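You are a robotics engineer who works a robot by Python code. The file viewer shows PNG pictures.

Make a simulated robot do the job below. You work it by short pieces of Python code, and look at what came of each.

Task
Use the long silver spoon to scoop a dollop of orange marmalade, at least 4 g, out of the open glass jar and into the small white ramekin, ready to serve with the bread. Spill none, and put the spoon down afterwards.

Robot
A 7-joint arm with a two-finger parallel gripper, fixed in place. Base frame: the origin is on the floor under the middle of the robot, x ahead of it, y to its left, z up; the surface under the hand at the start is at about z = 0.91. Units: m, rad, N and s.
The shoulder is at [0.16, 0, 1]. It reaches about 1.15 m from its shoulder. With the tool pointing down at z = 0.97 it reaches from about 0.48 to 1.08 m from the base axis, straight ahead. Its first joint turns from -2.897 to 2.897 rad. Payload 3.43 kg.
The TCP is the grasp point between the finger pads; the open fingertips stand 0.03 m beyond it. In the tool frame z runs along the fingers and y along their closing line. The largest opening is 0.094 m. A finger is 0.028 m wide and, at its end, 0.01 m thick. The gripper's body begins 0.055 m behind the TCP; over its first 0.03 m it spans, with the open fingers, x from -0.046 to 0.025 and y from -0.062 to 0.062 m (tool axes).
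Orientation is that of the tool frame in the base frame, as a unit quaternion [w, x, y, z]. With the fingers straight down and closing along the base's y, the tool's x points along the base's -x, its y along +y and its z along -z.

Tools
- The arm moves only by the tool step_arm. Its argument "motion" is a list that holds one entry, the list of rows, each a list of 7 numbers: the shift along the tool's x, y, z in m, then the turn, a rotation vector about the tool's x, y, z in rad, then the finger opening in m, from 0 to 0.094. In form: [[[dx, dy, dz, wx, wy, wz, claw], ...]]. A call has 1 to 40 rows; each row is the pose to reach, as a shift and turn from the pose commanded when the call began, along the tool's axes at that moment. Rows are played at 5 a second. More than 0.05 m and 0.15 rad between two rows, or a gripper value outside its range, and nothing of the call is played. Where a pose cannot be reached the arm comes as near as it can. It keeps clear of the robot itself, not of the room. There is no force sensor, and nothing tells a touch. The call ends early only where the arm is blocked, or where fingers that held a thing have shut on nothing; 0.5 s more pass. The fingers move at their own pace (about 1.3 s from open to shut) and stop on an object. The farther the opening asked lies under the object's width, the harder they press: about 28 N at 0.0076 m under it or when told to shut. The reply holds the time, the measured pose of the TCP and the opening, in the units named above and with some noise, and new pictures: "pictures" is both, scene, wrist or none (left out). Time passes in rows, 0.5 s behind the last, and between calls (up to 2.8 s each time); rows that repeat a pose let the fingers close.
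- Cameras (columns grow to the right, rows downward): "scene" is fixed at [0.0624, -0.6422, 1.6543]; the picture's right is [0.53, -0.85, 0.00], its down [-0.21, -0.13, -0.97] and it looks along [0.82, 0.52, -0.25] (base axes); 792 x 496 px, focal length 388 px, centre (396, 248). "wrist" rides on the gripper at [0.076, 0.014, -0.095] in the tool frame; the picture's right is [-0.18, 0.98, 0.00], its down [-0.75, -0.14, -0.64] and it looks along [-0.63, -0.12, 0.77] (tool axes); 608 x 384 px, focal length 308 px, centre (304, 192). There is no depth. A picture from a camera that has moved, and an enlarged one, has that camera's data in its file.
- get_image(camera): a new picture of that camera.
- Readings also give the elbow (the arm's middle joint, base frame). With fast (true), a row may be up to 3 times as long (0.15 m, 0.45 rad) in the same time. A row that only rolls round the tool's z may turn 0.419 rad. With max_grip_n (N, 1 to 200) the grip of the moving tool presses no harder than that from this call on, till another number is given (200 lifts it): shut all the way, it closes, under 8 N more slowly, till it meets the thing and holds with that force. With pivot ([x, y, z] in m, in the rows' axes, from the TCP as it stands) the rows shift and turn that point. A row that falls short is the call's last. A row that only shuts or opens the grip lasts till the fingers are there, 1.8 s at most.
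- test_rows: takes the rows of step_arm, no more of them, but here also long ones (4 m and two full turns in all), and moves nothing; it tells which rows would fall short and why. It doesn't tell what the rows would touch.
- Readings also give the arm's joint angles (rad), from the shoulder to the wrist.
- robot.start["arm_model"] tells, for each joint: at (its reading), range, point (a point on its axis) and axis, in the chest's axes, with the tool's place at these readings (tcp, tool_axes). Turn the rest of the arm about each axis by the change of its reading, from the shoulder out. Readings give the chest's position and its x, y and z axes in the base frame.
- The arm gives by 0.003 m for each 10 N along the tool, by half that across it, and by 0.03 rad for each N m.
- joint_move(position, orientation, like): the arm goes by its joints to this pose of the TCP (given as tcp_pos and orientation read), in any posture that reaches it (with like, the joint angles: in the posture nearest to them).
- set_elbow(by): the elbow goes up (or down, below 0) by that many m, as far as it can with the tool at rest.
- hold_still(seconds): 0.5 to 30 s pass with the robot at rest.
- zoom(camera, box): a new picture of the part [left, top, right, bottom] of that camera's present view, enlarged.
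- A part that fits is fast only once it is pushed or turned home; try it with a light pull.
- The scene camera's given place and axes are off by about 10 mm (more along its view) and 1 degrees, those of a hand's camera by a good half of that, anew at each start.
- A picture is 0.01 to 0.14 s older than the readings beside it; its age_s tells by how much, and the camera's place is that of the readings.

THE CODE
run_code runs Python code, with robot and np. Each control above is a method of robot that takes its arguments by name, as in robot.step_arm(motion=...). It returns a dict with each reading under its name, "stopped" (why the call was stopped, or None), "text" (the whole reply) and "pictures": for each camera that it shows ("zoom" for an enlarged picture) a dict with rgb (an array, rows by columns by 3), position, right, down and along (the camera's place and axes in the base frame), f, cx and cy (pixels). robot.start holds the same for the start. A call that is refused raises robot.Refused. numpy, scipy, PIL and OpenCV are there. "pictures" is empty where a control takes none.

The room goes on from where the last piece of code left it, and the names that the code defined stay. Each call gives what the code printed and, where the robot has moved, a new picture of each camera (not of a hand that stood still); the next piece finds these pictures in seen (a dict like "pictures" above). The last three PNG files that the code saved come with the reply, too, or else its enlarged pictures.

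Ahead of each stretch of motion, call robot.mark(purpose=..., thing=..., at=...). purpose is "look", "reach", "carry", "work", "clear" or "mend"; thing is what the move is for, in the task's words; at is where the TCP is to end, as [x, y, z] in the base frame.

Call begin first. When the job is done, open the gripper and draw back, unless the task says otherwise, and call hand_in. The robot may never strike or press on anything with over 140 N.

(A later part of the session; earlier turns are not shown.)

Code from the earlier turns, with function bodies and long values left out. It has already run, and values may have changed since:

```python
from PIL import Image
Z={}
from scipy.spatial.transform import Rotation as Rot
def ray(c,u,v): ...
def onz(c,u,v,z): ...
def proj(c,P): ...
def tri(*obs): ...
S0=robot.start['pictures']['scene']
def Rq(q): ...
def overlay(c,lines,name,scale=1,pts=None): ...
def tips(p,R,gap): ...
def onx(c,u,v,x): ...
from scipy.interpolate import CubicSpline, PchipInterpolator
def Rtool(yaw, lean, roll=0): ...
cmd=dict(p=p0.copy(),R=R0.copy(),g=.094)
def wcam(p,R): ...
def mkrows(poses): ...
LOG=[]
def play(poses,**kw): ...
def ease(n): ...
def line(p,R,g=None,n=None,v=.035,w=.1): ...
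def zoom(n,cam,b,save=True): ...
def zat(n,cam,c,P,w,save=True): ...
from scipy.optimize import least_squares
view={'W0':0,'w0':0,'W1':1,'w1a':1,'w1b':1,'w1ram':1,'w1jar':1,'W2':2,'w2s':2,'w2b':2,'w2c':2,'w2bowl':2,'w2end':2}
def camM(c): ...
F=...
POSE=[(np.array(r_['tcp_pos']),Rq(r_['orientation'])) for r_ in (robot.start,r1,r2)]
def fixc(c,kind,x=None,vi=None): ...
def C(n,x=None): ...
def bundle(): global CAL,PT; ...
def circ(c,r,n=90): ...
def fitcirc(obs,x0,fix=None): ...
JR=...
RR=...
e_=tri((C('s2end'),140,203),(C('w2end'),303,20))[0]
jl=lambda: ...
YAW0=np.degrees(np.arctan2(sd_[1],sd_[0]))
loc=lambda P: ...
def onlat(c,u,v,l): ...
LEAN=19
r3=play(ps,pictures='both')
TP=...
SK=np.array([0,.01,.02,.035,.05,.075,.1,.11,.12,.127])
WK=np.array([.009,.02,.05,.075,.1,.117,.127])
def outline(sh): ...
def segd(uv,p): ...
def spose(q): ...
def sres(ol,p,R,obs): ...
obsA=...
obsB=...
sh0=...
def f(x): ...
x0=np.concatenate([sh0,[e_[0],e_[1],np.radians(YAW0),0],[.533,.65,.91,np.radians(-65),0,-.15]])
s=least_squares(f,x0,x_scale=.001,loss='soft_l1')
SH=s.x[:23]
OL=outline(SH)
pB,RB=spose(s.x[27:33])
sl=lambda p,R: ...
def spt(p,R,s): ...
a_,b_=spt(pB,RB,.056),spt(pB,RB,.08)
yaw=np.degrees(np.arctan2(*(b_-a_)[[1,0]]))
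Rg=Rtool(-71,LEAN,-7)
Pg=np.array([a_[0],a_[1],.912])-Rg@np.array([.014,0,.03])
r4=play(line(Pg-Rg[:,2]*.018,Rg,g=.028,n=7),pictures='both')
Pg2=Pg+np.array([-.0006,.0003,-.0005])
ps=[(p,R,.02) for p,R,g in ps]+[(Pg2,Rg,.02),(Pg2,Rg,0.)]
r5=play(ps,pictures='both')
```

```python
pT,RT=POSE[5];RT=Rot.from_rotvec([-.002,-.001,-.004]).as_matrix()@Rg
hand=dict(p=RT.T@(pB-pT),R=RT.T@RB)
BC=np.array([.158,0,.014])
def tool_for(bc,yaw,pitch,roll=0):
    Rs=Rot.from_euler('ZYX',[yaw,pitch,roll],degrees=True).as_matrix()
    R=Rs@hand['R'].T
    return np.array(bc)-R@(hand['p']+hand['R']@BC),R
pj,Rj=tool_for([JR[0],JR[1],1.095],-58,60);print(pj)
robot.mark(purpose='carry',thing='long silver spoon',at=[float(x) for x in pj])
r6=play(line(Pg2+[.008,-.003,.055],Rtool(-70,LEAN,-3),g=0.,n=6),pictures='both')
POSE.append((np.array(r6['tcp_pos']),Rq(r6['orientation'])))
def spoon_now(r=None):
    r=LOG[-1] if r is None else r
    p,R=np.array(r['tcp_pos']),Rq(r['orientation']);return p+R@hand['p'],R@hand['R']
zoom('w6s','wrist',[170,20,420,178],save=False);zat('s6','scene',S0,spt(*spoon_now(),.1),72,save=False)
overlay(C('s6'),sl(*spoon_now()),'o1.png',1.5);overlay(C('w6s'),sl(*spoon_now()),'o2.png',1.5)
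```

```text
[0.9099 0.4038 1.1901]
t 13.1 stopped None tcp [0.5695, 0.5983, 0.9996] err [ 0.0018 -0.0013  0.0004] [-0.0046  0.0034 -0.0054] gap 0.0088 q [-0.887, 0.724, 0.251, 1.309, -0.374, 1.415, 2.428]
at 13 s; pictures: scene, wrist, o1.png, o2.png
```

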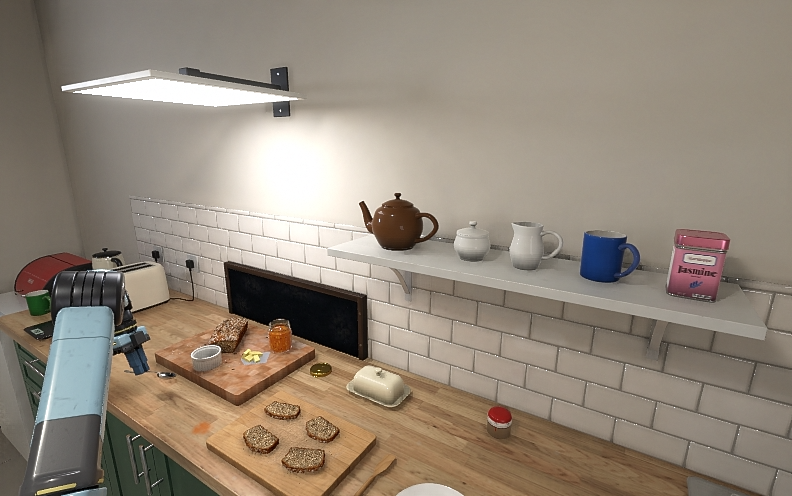

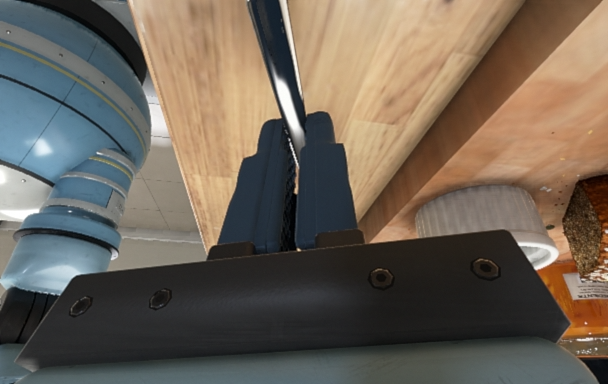

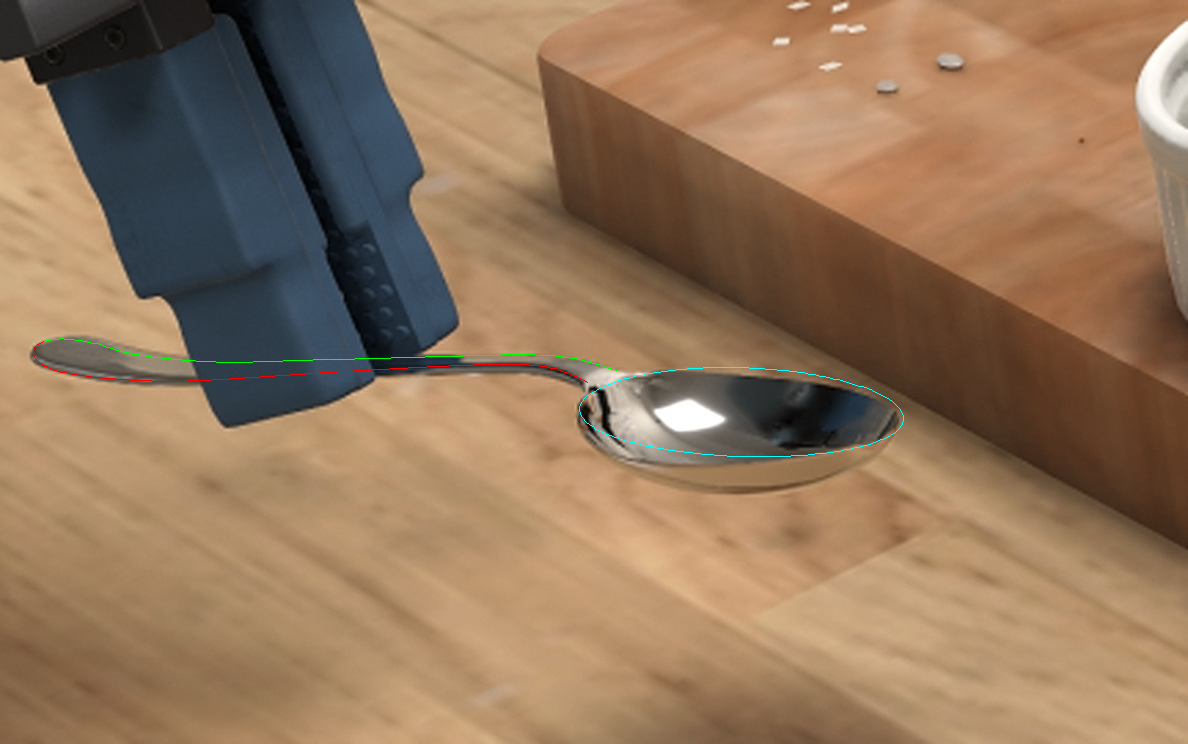

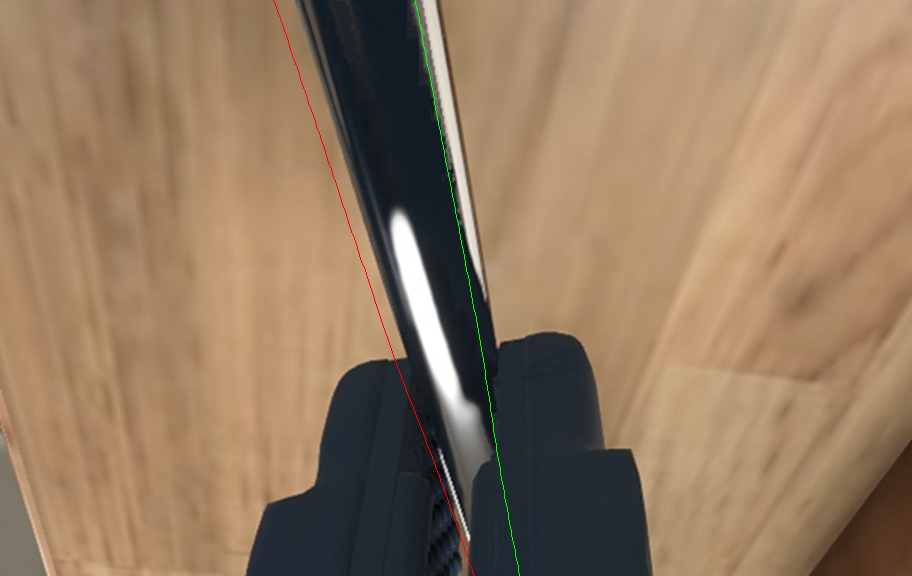

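```python
def d15(L): return [(u/1.5,v/1.5) for u,v in L]
def fithand(obs,pose,sig=(.003,.05)):
    p,R=pose
    def f(x):
        hR=hand['R']@Rot.from_rotvec(x[3:]).as_matrix();G=np.array([.06,0,.006]);hp=hand['p']+hand['R']@(G+x[:3])-hR@G
        f.h=(hp,hR)
        return np.array(sres(OL,p+R@hp,R@hR,obs)+list(x[:3]/sig[0])+list(x[3:]/sig[1])+[(hp+hR@G)[1]/.0004])
    s=least_squares(f,np.zeros(6),x_scale=.001,loss='soft_l1');f(s.x);print('cost',s.cost,s.x[:3],np.degrees(s.x[3:]));return f.h
obs6=[('s6','B',d15([(578,412),(595,443),(650,464),(740,464),(820,454),(880,439),(901,420),(875,396),(800,376),(720,372),(660,373)])),
('s6','L',d15([(45,339),(80,336),(130,350),(180,358),(480,355),(550,355),(610,370)])),('s6','R',d15([(35,356),(80,371),(140,376),(190,376),(420,369),(520,366),(570,376)])),
('w6s','R',d15([(299,2),(345,160),(402,340),(445,468),(468,535)])),('w6s','L',d15([(437,2),(464,160),(492,320)]))]
hp,hR=fithand(obs6,POSE[6]);hand.update(p=hp,R=hR)
print('bowl in tool',hp+hR@BC,'spoon ypr now',Rot.from_matrix(spoon_now()[1]).as_euler('ZYX',degrees=True))
JR=fitcirc([('jar2',[(277,137),(290,113),(330,89),(400,76),(450,79),(485,93),(498,111)]),('w1jar',[(229,313),(245,329),(290,337),(340,333),(385,317),(411,290)])],JR)
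RR=fitcirc([('ram',[(186,228),(215,176),(290,133),(420,113),(490,126),(519,160)]),('w1ram',[(150,262),(175,308),(260,333),(441,200),(410,136),(335,120),(230,152),(172,207)])],RR)
# point cloud of spoon + fingers in the spoon frame
def cloud():
    P=[OL['L'][::3],OL['R'][::3],OL['L'][::3]-[0,0,.003],OL['R'][::3]-[0,0,.003]]
    for k in np.linspace(.1,1,10):
        b=BC+(OL['B'][::5]-BC)*k;b[:,2]-=.014*(1-k*k)**.7;P.append(b)
    fx=np.array([[x,y,z] for x in np.linspace(-.014,.014,8) for y in (-.015,0,.015) for z in np.linspace(-.02,.03,12)])
    P.append((fx-hand['p'])@hand['R'])
    return np.vstack(P)
CL=cloud()
prof=np.array([[0,.955],[.030,.955],[.0355,.961],[.0355,1.018],[.034,1.025],[.031,1.031],[.031,1.0485],[.0345,1.0485],[.0345,1.03],[.039,1.02],[.039,.95]])
from matplotlib.path import Path
```

```text
cost 10.90620801991142 [-0.0014  0.0015 -0.0006] [ 1.3909  0.3346 -0.4241]
bowl in tool [-0.083  -0.0023  0.0538] spoon ypr now [-72.443    0.801  -11.8449]
[0.9295 0.3804 1.0477 0.0337] rms 1.441783490411282
[0.7247 0.5011 0.9946 0.0447] rms 2.1294250423863263
Traceback (most recent call last):
  File "code21", line 27, in <module>
    from matplotlib.path import Path
ModuleNotFoundError: No module named 'matplotlib'
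at 13 s; pictures: none, as the robot has not moved
```

```python
mid=np.array([[0,.9535],[.031,.9535],[.037,.960],[.037,1.018],[.0355,1.025],[.0325,1.031],[.0325,1.047]])
def jar_clear(P):
    rz=np.stack([np.hypot(P[:,0],P[:,1]),P[:,2]],1);a=mid[:-1];d=mid[1:]-a
    e=rz[:,None]-a;t=np.clip((e*d).sum(2)/(d*d).sum(1),0,1);return np.linalg.norm(e-d*t[...,None],axis=2).min()-.0017
def place(u,z,p): return (CL-BC)@Rot.from_euler('y',p,degrees=True).as_matrix().T+[u,0,z]
us=np.arange(-.012,.022,.001)
print('z     '+' '.join('%10d'%p for p in (0,10,15,20,25,30,35,40,45,50,55,60,70)))
for z in np.arange(1.07,.984,-.005):
    s='%.3f '%z
    for p in (0,10,15,20,25,30,35,40,45,50,55,60,70):
        c=[jar_clear(place(u,z,p)) for u in us];i=int(np.argmax(c));s+=' %5.1f@%3d '%(c[i]*1e3,round(us[i]*1e3))
    print(s)
```

```text
z              0         10         15         20         25         30         35         40         45         50         55         60         70
1.070   16.3@ -1   15.9@ -6   16.0@ -7   15.8@ -9   15.8@-10   16.1@-10   16.3@-10   16.9@ -9   17.2@ -9   17.1@ -8   17.0@ -8   16.7@ -8   16.2@ -5 
1.065   12.1@ -1   12.2@ -5   12.0@ -7   12.1@ -8   12.4@ -9   12.9@ -9   14.0@ -8   14.7@ -7   15.1@ -7   15.1@ -7   14.9@ -7   14.7@ -6   14.4@ -4 
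1.060    8.3@ -1    8.2@ -5    8.5@ -6    9.0@ -7    9.9@ -7   10.6@ -7   12.1@ -6   12.7@ -5   13.3@ -5   13.4@ -6   13.3@ -6   13.1@ -5   13.0@ -3 
1.055    4.5@ -1    5.1@ -4    5.7@ -5    7.0@ -5    7.9@ -5    8.9@ -5   10.1@ -4   11.4@ -4   12.1@ -4   12.1@ -4   12.1@ -4   12.0@ -3   11.9@ -2 
1.050    0.7@ -3    2.8@ -2    3.9@ -3    5.2@ -3    6.3@ -3    7.6@ -3    8.7@ -3    9.9@ -3   11.4@ -2   11.4@ -1   11.4@ -1   11.4@ -1   11.4@  0 
1.045   -0.7@  0    0.8@  0    2.4@ -1    3.5@ -2    4.8@ -2    6.2@ -2    7.9@ -1    9.5@ -1   10.7@  0   11.1@  0   11.2@  1   11.2@  0   11.2@  0 
1.040   -0.7@  0   -1.0@  0   -0.5@  1    1.9@  0    4.4@  0    6.1@  0    8.4@  1    9.8@  1   10.7@  1   11.1@  0   11.2@  1   11.2@  0   11.2@  0 
1.035   -0.7@  0   -1.1@ -1   -1.0@  3   -0.0@  5    2.5@  4    5.1@  3    7.6@  3    9.9@  2   10.7@  2   11.1@  1   11.2@  1   11.2@  0   11.2@  0 
1.030   -1.2@  2   -1.0@  4   -1.0@  3   -1.2@  2   -0.2@  8    2.7@  6    5.6@  5    8.2@  4   10.8@  3   11.2@  1   11.2@  1   11.2@  1   11.2@  1 
1.025   -1.2@  1   -0.7@ -1   -1.0@  3   -1.2@  2   -1.1@  6   -0.5@  9    2.6@  8    5.9@  6    8.9@  5   11.6@  4   11.6@  3   11.5@  3   11.5@  1 
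1.020   -1.0@  3   -1.0@  2   -0.7@  5   -1.2@ -3   -1.1@  6   -1.0@  0   -0.4@ 11    3.2@  9    6.4@  7    9.9@  6   12.4@  5   12.4@  5   12.2@  3 
1.015   -0.6@  0   -0.7@  5   -0.7@ -2   -0.7@  6   -0.7@ -2   -1.0@  0   -0.9@  2    0.2@ 12    4.1@ 10    7.5@  8   11.2@  7   13.7@  6   13.4@  4 
1.010   -0.6@  0   -0.7@  4   -0.7@ -1   -0.8@  1   -0.6@  1   -0.8@ -7   -0.9@  2   -0.9@ 12    1.3@ 12    5.1@ 11    9.2@  9   12.4@  8   15.0@  4 
1.005   -0.6@  0   -0.9@ -3   -1.0@  3   -0.8@  0   -0.8@  4   -0.6@  1   -0.9@ -2   -0.9@ 12   -0.9@ 15    3.0@ 13    7.0@ 11   10.7@  9   15.5@  3 
1.000   -0.6@  0   -0.9@ -3   -1.0@  3   -1.2@  4   -1.0@  3   -1.0@  9   -0.7@  6   -0.9@ 12   -1.0@ -1    0.4@ 15    4.9@ 13    9.0@ 11   14.8@  5 
0.995   -0.6@  0   -0.9@ -3   -1.0@  3   -1.2@  4   -1.1@  6   -1.0@-10   -0.8@  9   -0.9@  8   -1.1@ -4   -1.1@  3    2.7@ 15    7.3@ 13   10.9@  4 
0.990   -0.6@  0   -0.9@ -3   -1.0@  3   -1.2@  4   -1.1@  6   -1.0@  4   -1.0@ -8   -1.0@ 11   -1.0@  4   -0.8@-11    0.2@ 18    4.4@ 16    5.9@  1 
0.985   -0.6@  0   -0.9@ -3   -1.0@  3   -1.2@  4   -1.1@  6   -1.0@  4   -0.9@  6   -0.8@ -1   -0.9@  1   -0.8@ -6   -0.9@ 17    0.9@ 17    0.9@ -2
at 13 s; pictures: none, as the robot has not moved
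```

```python
Z['S0']=S0;c=C('S0')
xw=onz(c,370,359,.91);print('wall',xw,onz(c,600,440,.91),'blackboard foot',onz(c,362,359,.91),'shelf',onx(c,370,235,xw[0]),onz(c,328,248,onx(c,370,235,xw[0])[2]))
def jarpose(u,z,p,yaw=None,l=0):
    yaw=np.interp(p,[0,62],[-56,-70]) if yaw is None else yaw;a=np.radians(yaw)
    return np.array([JR[0]+u*np.cos(a)-l*np.sin(a),JR[1]+u*np.sin(a)+l*np.cos(a),z,yaw,p,0])
def state():
    Rs=cmd['R']@hand['R'];return np.concatenate([cmd['p']+cmd['R']@(hand['p']+hand['R']@BC),Rot.from_matrix(Rs).as_euler('ZYX',degrees=True)])
def spath(W,n,ts=None,e=True):
    W=np.array([state()]+[np.array(w,float) for w in W])
    if ts is None:
        d=np.linalg.norm(np.diff(W,axis=0)*[1,1,1,.001,.002,.002],axis=1);ts=np.concatenate([[0],np.cumsum(d)])
    ts=np.array(ts,float)/ts[-1];X=PchipInterpolator(ts,W)(ease(n) if e else np.arange(1,n+1)/n)
    spath.X=X
    return [tool_for(x[:3],*x[3:])+(0.,) for x in X]
def report(ps):
    w=np.array([p-R[:,2]*.205 for p,R,g in ps]);print('wrist dist max',np.linalg.norm(w-[.16,0,1],axis=1).max(),'x max',w[:,0].max(),'y min',w[:,1].min())
    Q=[(cmd['p'],cmd['R'],0)]+ps
    print('step max',max(np.linalg.norm(a[0]-b[0]) for a,b in zip(Q,Q[1:])),max(Rot.from_matrix(a[1].T@b[1]).magnitude() for a,b in zip(Q,Q[1:])))
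    print('jar clear',np.round([1e3*jar_clear(p+(hand['p']+CL@hand['R'].T)@R.T-[JR[0],JR[1],0]) for p,R,g in ps],1))
print(state())
toJar=spath([[.655,.49,1.06,-70,10,-6],[.80,.43,1.105,-70,38,0],jarpose(-.004,1.092,62)],20)
report(toJar);print(spath.X[::2])
SC=[(.008,.997,61),(.011,1.002,55),(.011,1.010,50),(.009,1.017,45),(.007,1.023,40),(.005,1.029,35),(.003,1.035,30),(-.001,1.043,25),(-.003,1.05,20),(-.004,1.058,10),(-.002,1.07,0)]
print(robot.test_rows(motion=[mkrows(toJar+[tool_for(x[:3],*x[3:])+(0.,) for x in [jarpose(*a) for a in SC]])])['text'])
```

```text
wall [1.098  0.1113 0.91  ] [ 1.0972 -0.6303  0.91  ] blackboard foot [1.0824 0.1355 0.91  ] shelf [1.098  0.1059 1.3675] [0.8911 0.1039 1.3675]
[  0.5972   0.5082   0.9755 -72.1302   0.9919 -11.5774]
wrist dist max 0.8850307368140338 x max 0.931758150819666 y min 0.27013266696064203
step max 0.03803648677955754 0.10036161734781855
jar clear [292.1 288.  281.1 271.2 258.7 244.2 226.9 205.1 179.1 151.3 123.6  97.2  72.9  51.7  35.3  26.4  24.6  26.5  27.4  27. ]
[[  0.5986   0.5079   0.9786 -72.0446   1.1659 -11.3953]
 [  0.6091   0.505    1.0009 -71.4054   2.6334 -10.0757]
 [  0.6306   0.4983   1.0362 -70.4172   5.9718  -7.8758]
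 [  0.664    0.4868   1.0654 -70.      11.5514  -5.4163]
 [  0.7122   0.467    1.0876 -70.      20.6807  -2.6089]
 [  0.7687   0.4426   1.1025 -70.      31.9111  -0.4072]
 [  0.822    0.4217   1.1049 -70.      42.1676   0.    ]
 [  0.8687   0.4046   1.1025 -70.      50.9579   0.    ]
 [  0.9049   0.392    1.0974 -70.      57.6946   0.    ]
 [  0.9253   0.3851   1.0928 -70.      61.4854   0.    ]]
every row is in reach
at 13 s; pictures: scene, wrist
```

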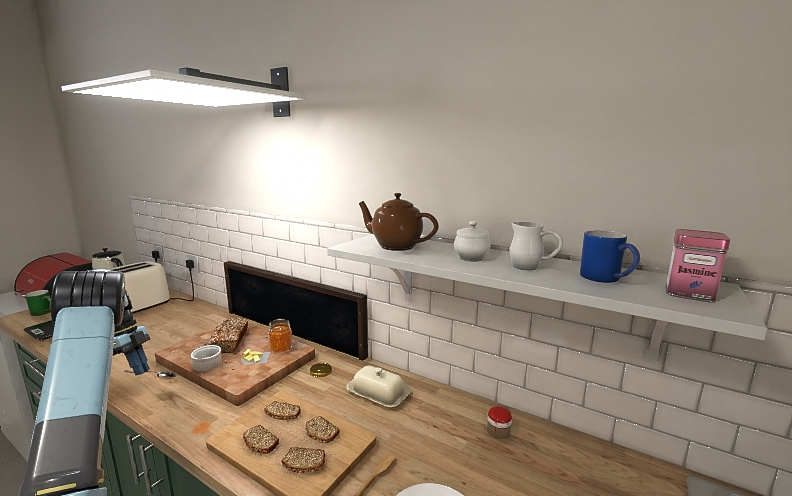

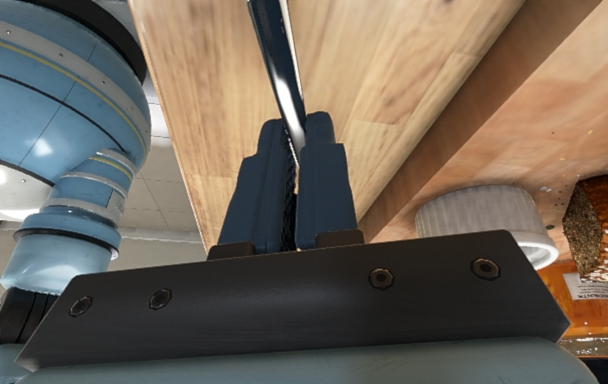

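```python
def jarpose(u,z,p,yaw=-64,l=0):
    a=np.radians(yaw)
    return np.array([JR[0]+u*np.cos(a)-l*np.sin(a),JR[1]+u*np.sin(a)+l*np.cos(a),z,yaw,p,0])
toJar=spath([[.655,.49,1.06,-70,10,-6],[.80,.43,1.105,-66,38,0],jarpose(-.002,1.09,62)],20)
report(toJar)
robot.mark(purpose='carry',thing='long silver spoon',at=[float(x) for x in toJar[-1][0]])
r7=play(toJar,pictures='both')
POSE.append((np.array(r7['tcp_pos']),Rq(r7['orientation'])))
jl=lambda:[circ(JR[:3],JR[3]),circ([JR[0],JR[1],1.02],.0355)]
zoom('w7s','wrist',[150,80,450,270],save=False);zat('s7','scene',C('S0'),[JR[0],JR[1],1.09],110,save=False)
overlay(C('s7'),sl(*spoon_now())+jl(),'o1.png',1.5);overlay(C('w7s'),sl(*spoon_now())+jl(),'o2.png',1.5)
```

```text
wrist dist max 0.894816813404751 x max 0.9441510911231835 y min 0.2691798103276052
step max 0.03778462663834358 0.10038017911710778
jar clear [292.1 288.  281.1 271.2 258.7 244.1 226.6 204.6 178.3 150.4 122.5  95.9  71.6  50.2  33.7  25.1  23.8  25.4  25.4  24.2]
t 17.6 stopped None tcp [0.9143, 0.4038, 1.187] err [ 0.0012 -0.0001  0.0017] [-0.0017 -0.0011 -0.0032] gap 0.0088 q [-0.106, 0.84, 0.571, 0.831, 0.304, 1.365, 1.63]
at 18 s; pictures: scene, wrist, o1.png, o2.png
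```

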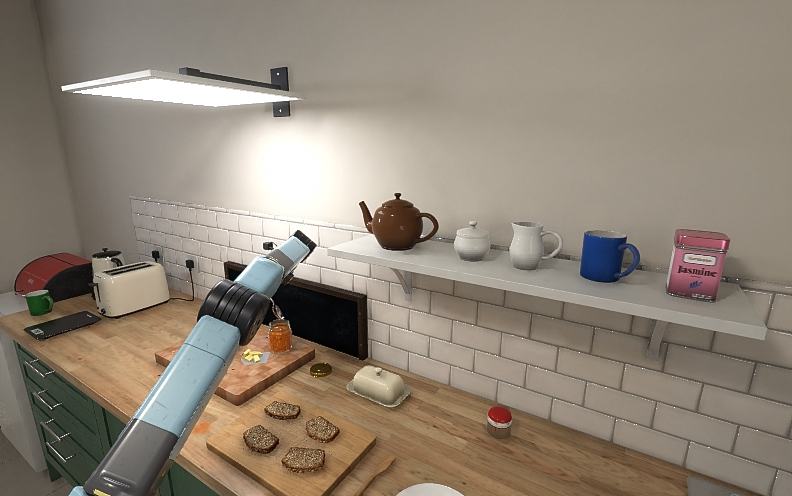

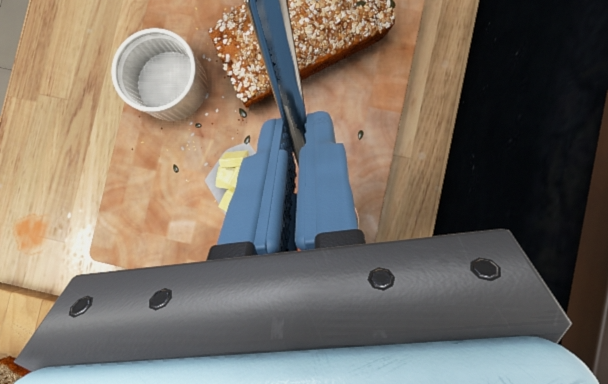

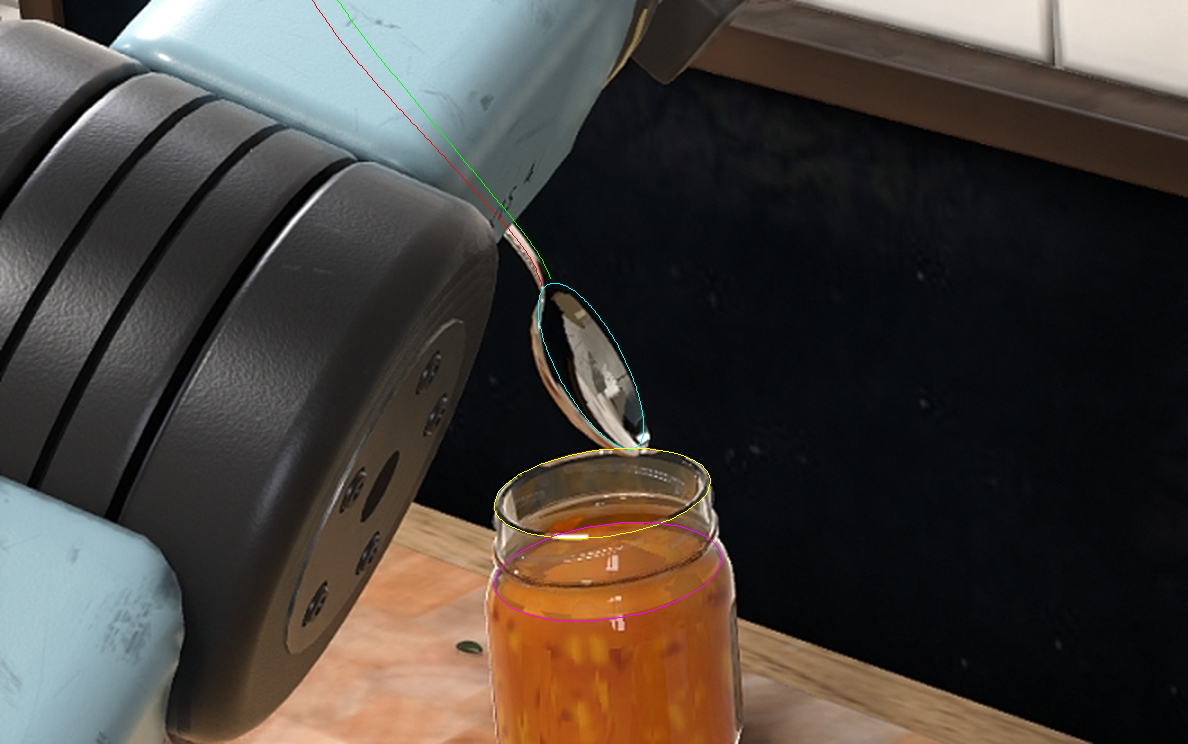

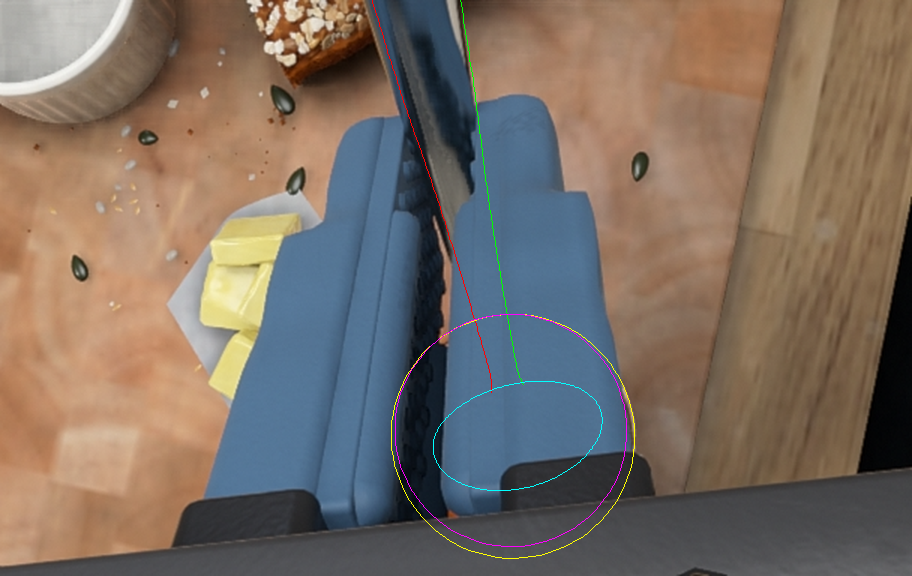

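```python
view['w7s']=7
for k,uv in dict(A=(80,268),B=(148,137),C=(283,100),D=(296,180),p3=(167,305)).items(): F[k][1].append(('w7s',uv[0]/1.5,uv[1]/1.5))
F['G']=('b1',[('jar2',251,279),('w7s',640/1.5,166/1.5)])
bundle()
JR=fitcirc([('jar2',[(277,137),(290,113),(330,89),(400,76),(450,79),(485,93),(498,111)]),('w1jar',[(229,313),(245,329),(290,337),(340,333),(385,317),(411,290)])],JR)
RR=fitcirc([('ram',[(186,228),(215,176),(290,133),(420,113),(490,126),(519,160)]),('w1ram',[(150,262),(175,308),(260,333),(441,200),(410,136),(335,120),(230,152),(172,207)])],RR)
zoom('w7j','wrist',[265,170,385,246],save=False);view['w7j']=7;zat('s7b','scene',C('S0'),[JR[0],JR[1],1.075],64,save=False)
overlay(C('w7j'),jl(),'o2.png',1.5)
im=Z['s7b']['rgb'].astype(float)/255;Image.fromarray((im**.55*255).astype('uint8')).resize((1188,744),Image.LANCZOS).save('o3.png')
overlay(C('s7b'),sl(*spoon_now())+jl(),'o1.png',1.5)
```

```text
tool f0 [-0.0004 -0.0003]
tool f0 [ 0.0001 -0.0001]
tool s1f [0.0003 0.001 ]
tool w2s [-0.      0.0002]
tool w2s [ 0.0007 -0.0002]
tool w2s [0.0011 0.0001]
tool w1ram [ 0.0005 -0.0004]
tool s3end [-0.0009 -0.0003]
tool s3end [-0.0003 -0.0005]
tool w3b [-0.0013  0.0006]
tool w3s [0.0002 0.0002]
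cost 16.71380063816055 cal [ 0.0031  0.0012  0.0171 -0.0023  0.0038 -0.0051  0.0025  0.0021 -0.0004 -0.0023 -0.0117 -0.009   0.9478  0.9093] 
sd [0.0019 0.0021 0.0031 0.0018 0.0016 0.0015 0.0007 0.0007 0.001  0.0021 0.0023 0.0016 0.0006 0.0008]
[[-0.      0.0001  0.0001  0.0004 -0.      0.0002]
 [ 0.0002 -0.0001  0.0002 -0.0005 -0.0011 -0.0004]
 [ 0.0003  0.0002 -0.0003  0.0009  0.0003  0.0007]
 [-0.0002 -0.0003  0.0001 -0.0002  0.0001 -0.0002]
 [ 0.     -0.      0.     -0.      0.     -0.    ]
 [ 0.     -0.     -0.     -0.      0.     -0.    ]
 [ 0.      0.     -0.     -0.      0.     -0.    ]
 [-0.0002  0.0001  0.0001  0.0002  0.0005  0.    ]]
[0.93   0.3774 1.047  0.0338] rms 1.27292083216633
[0.725  0.4997 0.9939 0.0449] rms 2.145796412587366
at 18 s; pictures: o2.png, o3.png, o1.png
```

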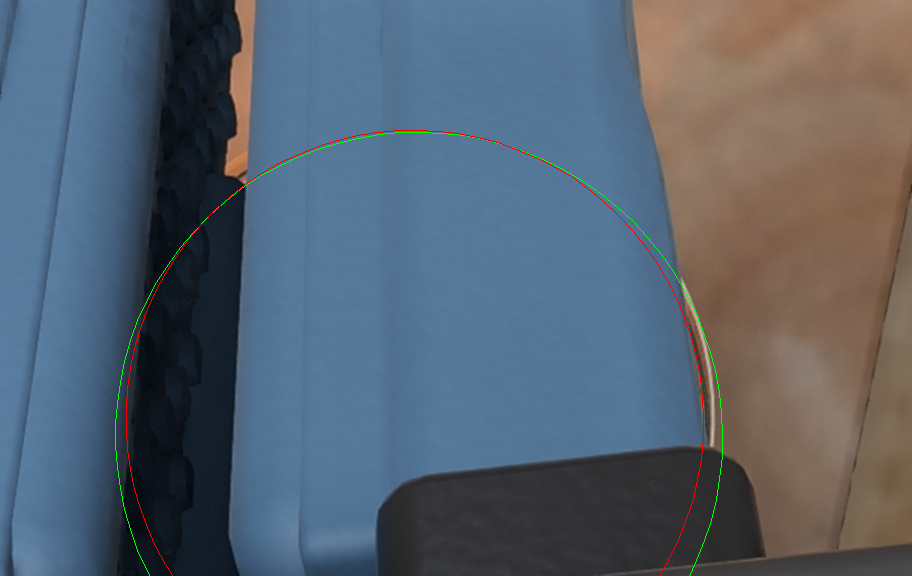

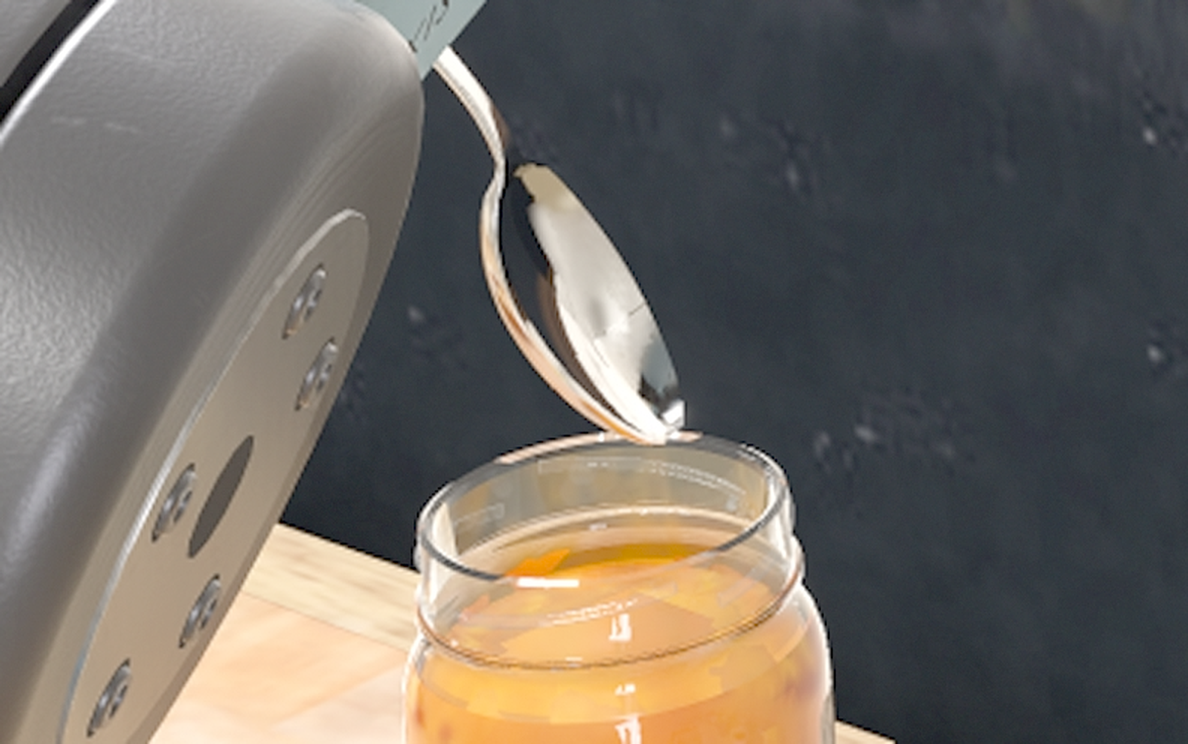

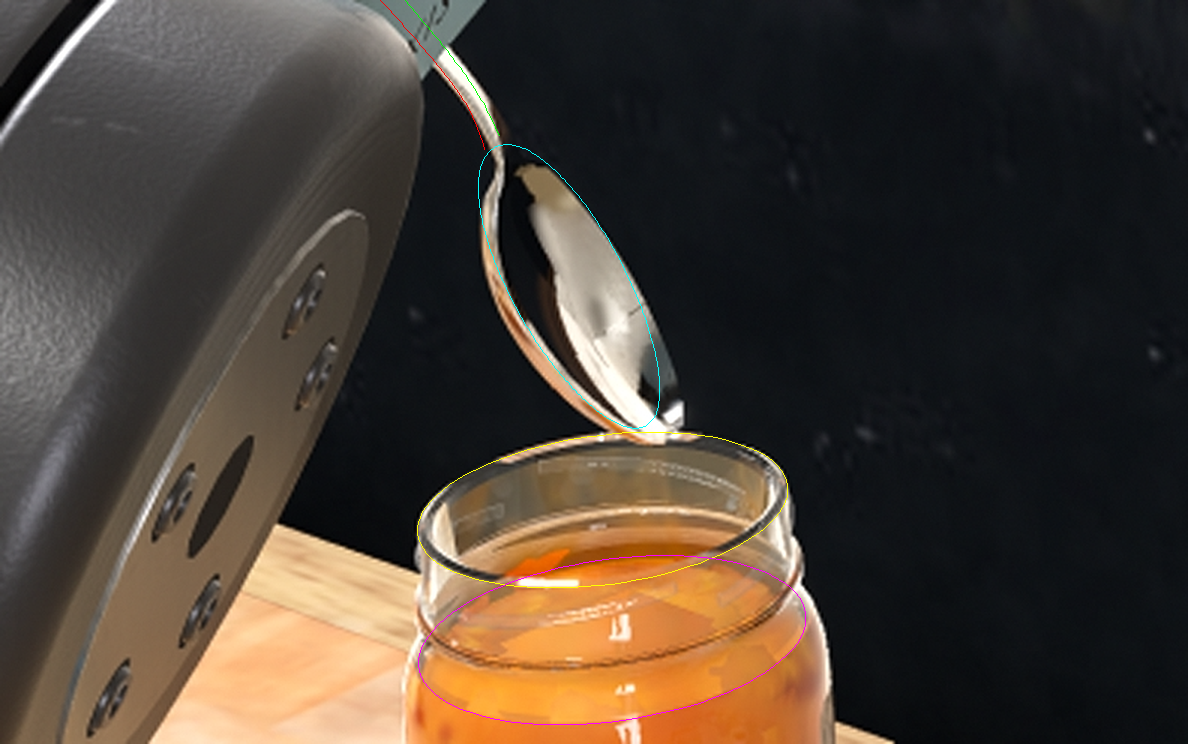

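```python
JRv=JR.copy();JR=np.array([.9290,.3795,1.048,.0338])
jl=lambda:[circ(JRv[:3],JRv[3]),circ([JRv[0],JRv[1],1.02],.0355)]
dip=spath([jarpose(-.002,1.05,62),jarpose(.002,1.022,61),jarpose(.009,1.001,57)],18)
report(dip)
robot.mark(purpose='work',thing='orange marmalade',at=[float(x) for x in dip[-1][0]])
r8=play(dip,pictures='both')
zoom('w8s','wrist',[150,80,450,270],save=False);zat('s8','scene',C('S0'),[JR[0],JR[1],1.03],80,save=False)
overlay(C('s8'),sl(*spoon_now())+jl()[:1],'o1.png',1.5);overlay(C('w8s'),sl(*spoon_now())+jl()[:1],'o2.png',1.5)
```

```text
wrist dist max 0.894482517932819 x max 0.944123582729334 y min 0.2680404154766917
step max 0.00777655582136173 0.016611434758285342
jar clear [24.1 22.7 20.8 18.6 16.3 14.2 12.6 11.5 10.9 11.1 11.2 11.8 13.1 11.1  8.7  6.6  5.4  4.9]
t 21.5 stopped None tcp [0.9136, 0.3997, 1.0928] err [-0.0002 -0.0007 -0.0008] [-0.0023  0.0027 -0.0015] gap 0.0089 q [-0.103, 0.846, 0.525, 0.998, 0.267, 1.215, 1.552]
at 22 s; pictures: scene, wrist, o1.png, o2.png
```

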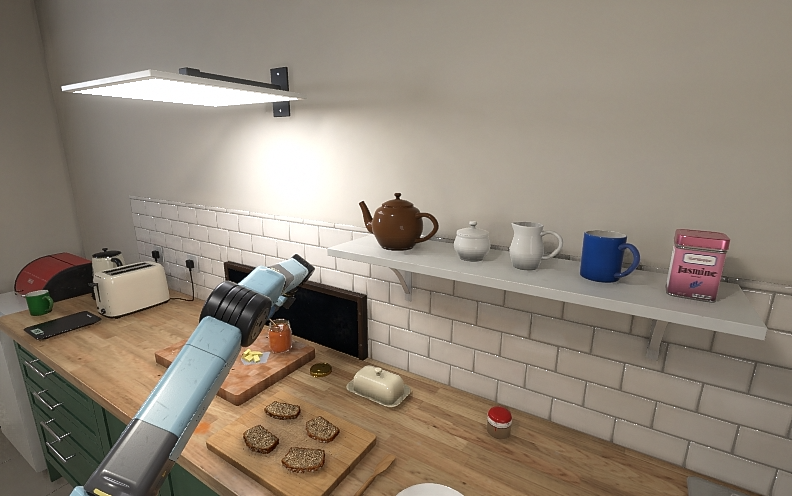

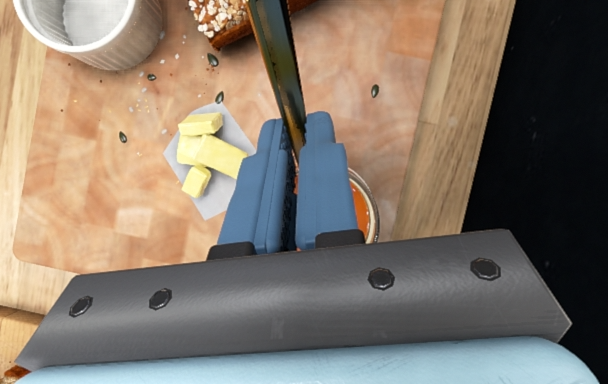

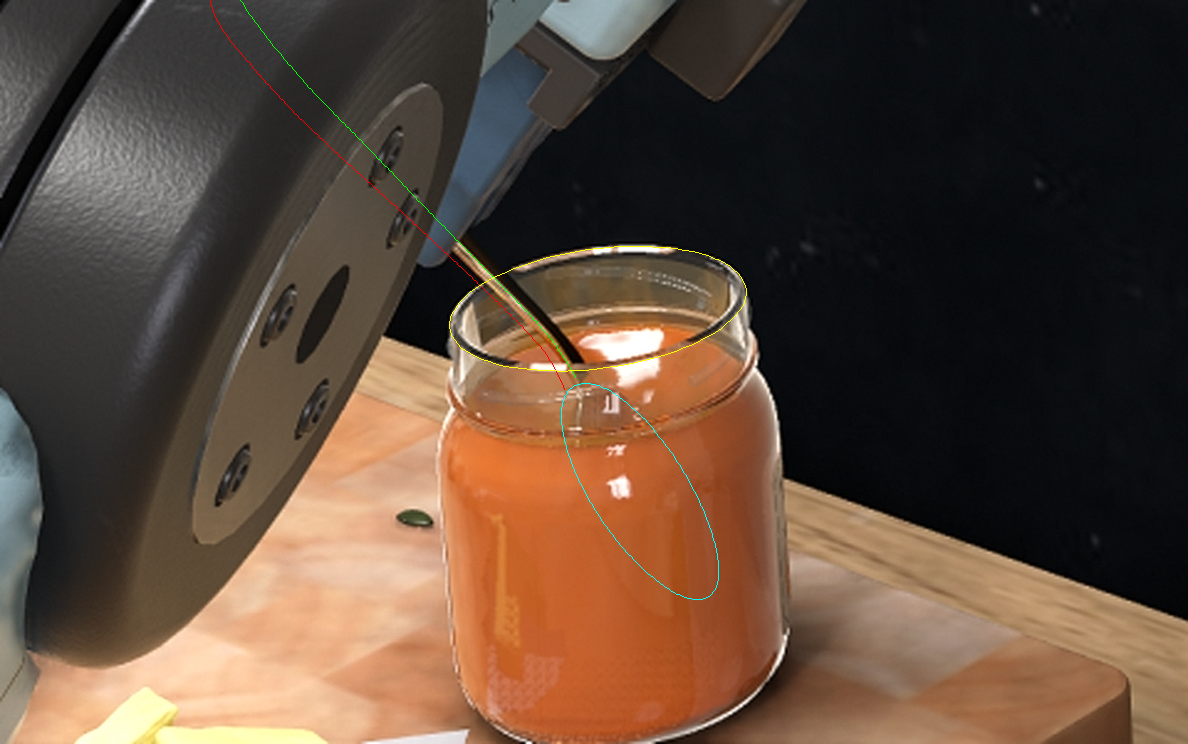

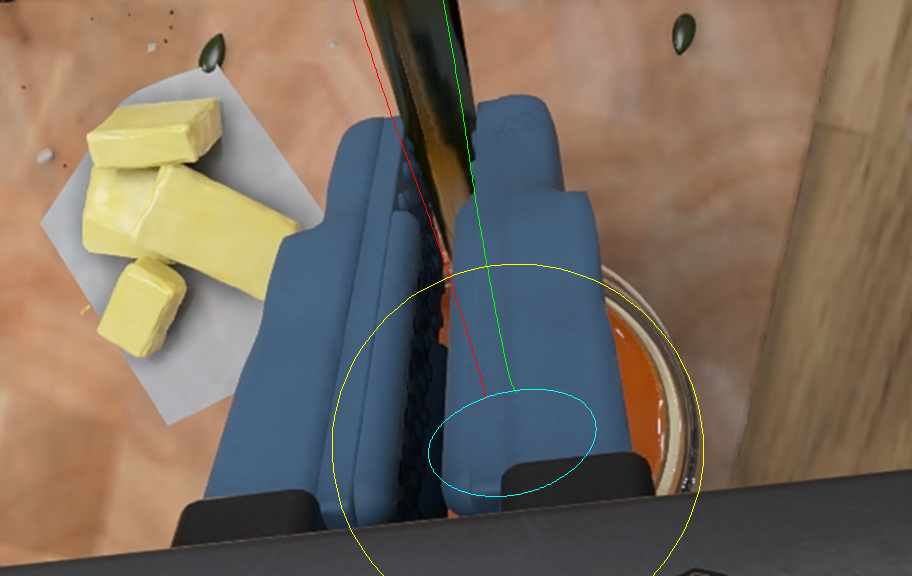

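```python
SC=[(.010,1.003,54),(.0098,1.010,50),(.008,1.017,45),(.006,1.023,40),(.004,1.029,35),(.0015,1.036,30),(-.002,1.044,25),(-.004,1.051,19),(-.005,1.060,9),(-.004,1.074,0)]
sc=spath([jarpose(*a) for a in SC],26)
report(sc)
robot.mark(purpose='work',thing='orange marmalade',at=[float(x) for x in sc[-1][0]])
r9=play(sc,pictures='both')
zoom('w9s','wrist',[150,80,450,270],save=False);zat('s9','scene',C('S0'),[JR[0],JR[1],1.05],70,save=False)
overlay(C('s9'),[],'o1.png',1.5);overlay(C('w9s'),sl(*spoon_now())+jl()[:1],'o2.png',1.5)
```

```text
wrist dist max 0.8875570520330199 x max 0.9383866192614495 y min 0.2791355686143929
step max 0.005551746962313068 0.0582720321702017
jar clear [ 4.8  4.4  4.   3.8  4.4  5.   4.8  4.5  4.3  4.2  4.2  4.6  5.3  4.7  4.2  4.9  5.5  6.2  7.5  9.3 11.4 13.6 15.5 17.  18.  18.3]
t 26.9 stopped None tcp [0.8821, 0.467, 1.095] err [ 0.0011 -0.0009 -0.0005] [-0.0003  0.003  -0.0002] gap 0.0088 q [-0.625, 0.831, 0.087, 0.874, -0.45, 1.381, 1.862]
at 27 s; pictures: scene, wrist, o1.png, o2.png
```

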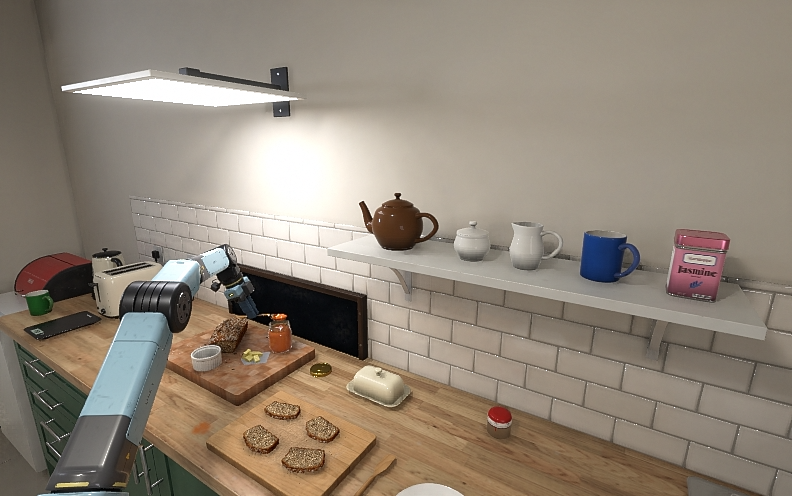

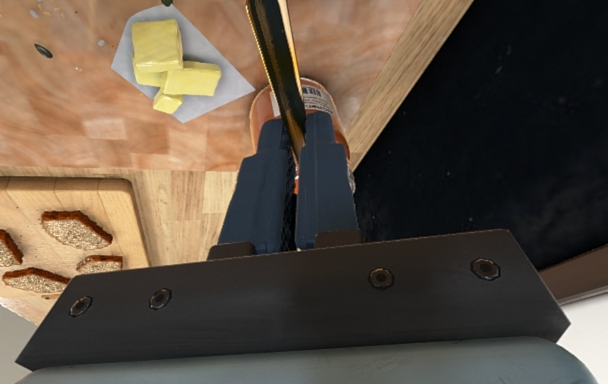

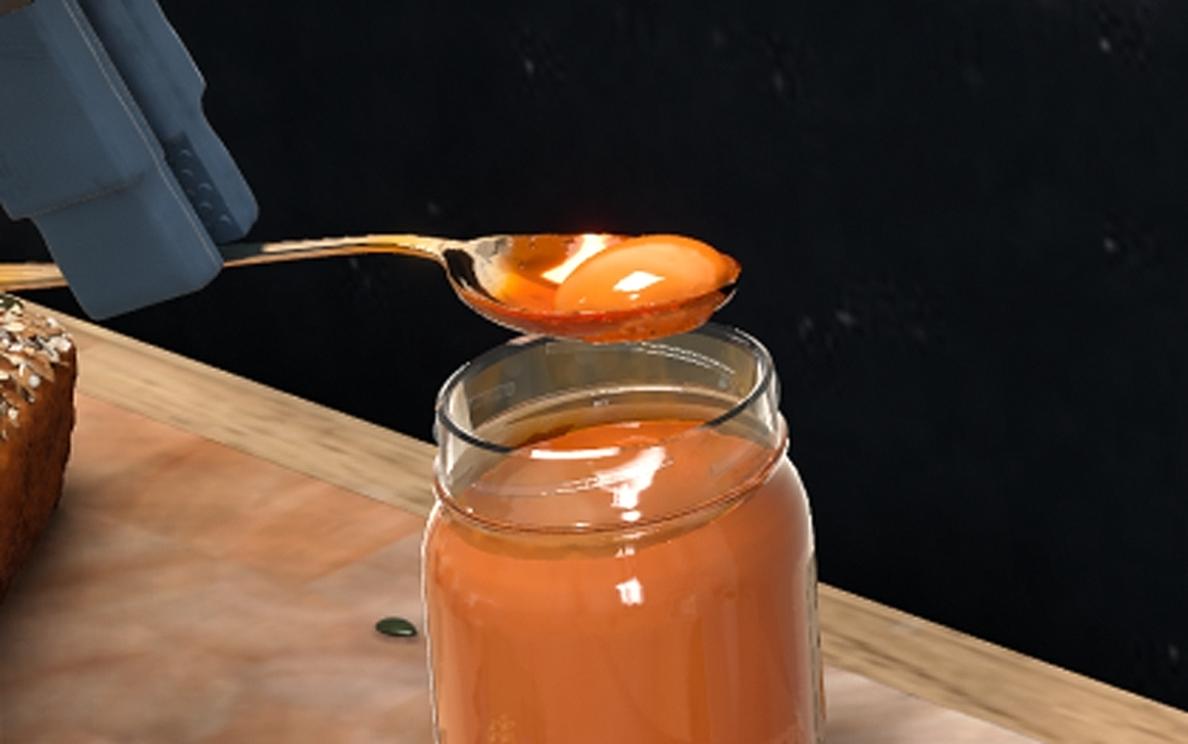

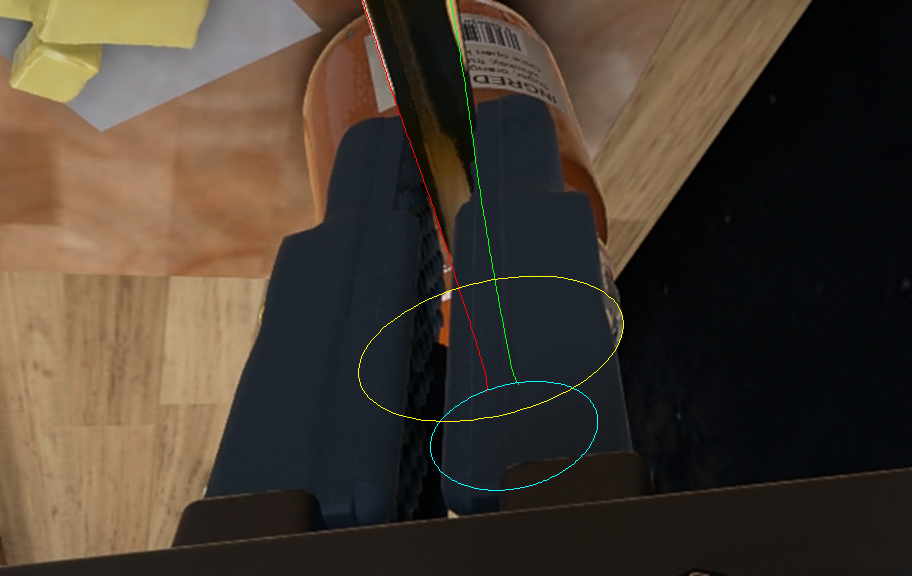

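```python
zat('s9b','scene',C('S0'),[JR[0],JR[1],1.06],44)
zoom('w9b','wrist',[255,150,345,207]);
```

```text
at 27 s; pictures: s9b.png, w9b.png
```

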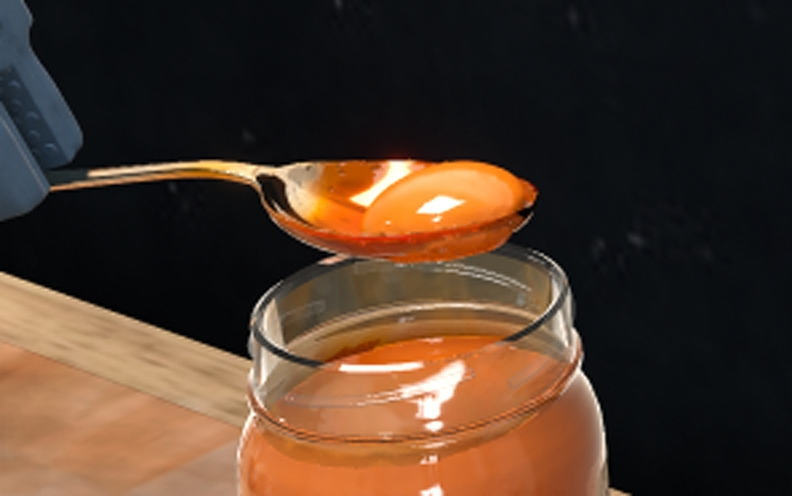

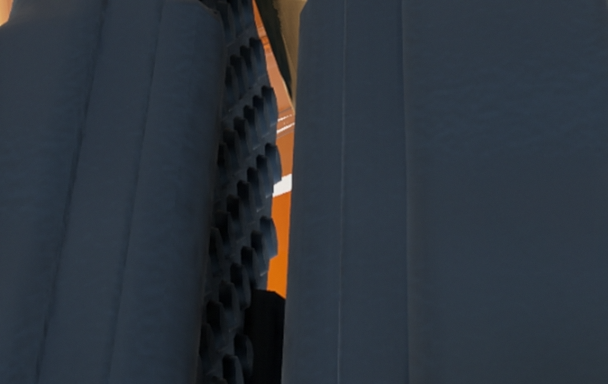

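```python
r=robot.hold_still(seconds=2);print(r['clock'])
zat('s9c','scene',C('S0'),[JR[0],JR[1],1.06],44);
```

```text
29.1
at 29 s; pictures: scene, wrist, s9c.png
```

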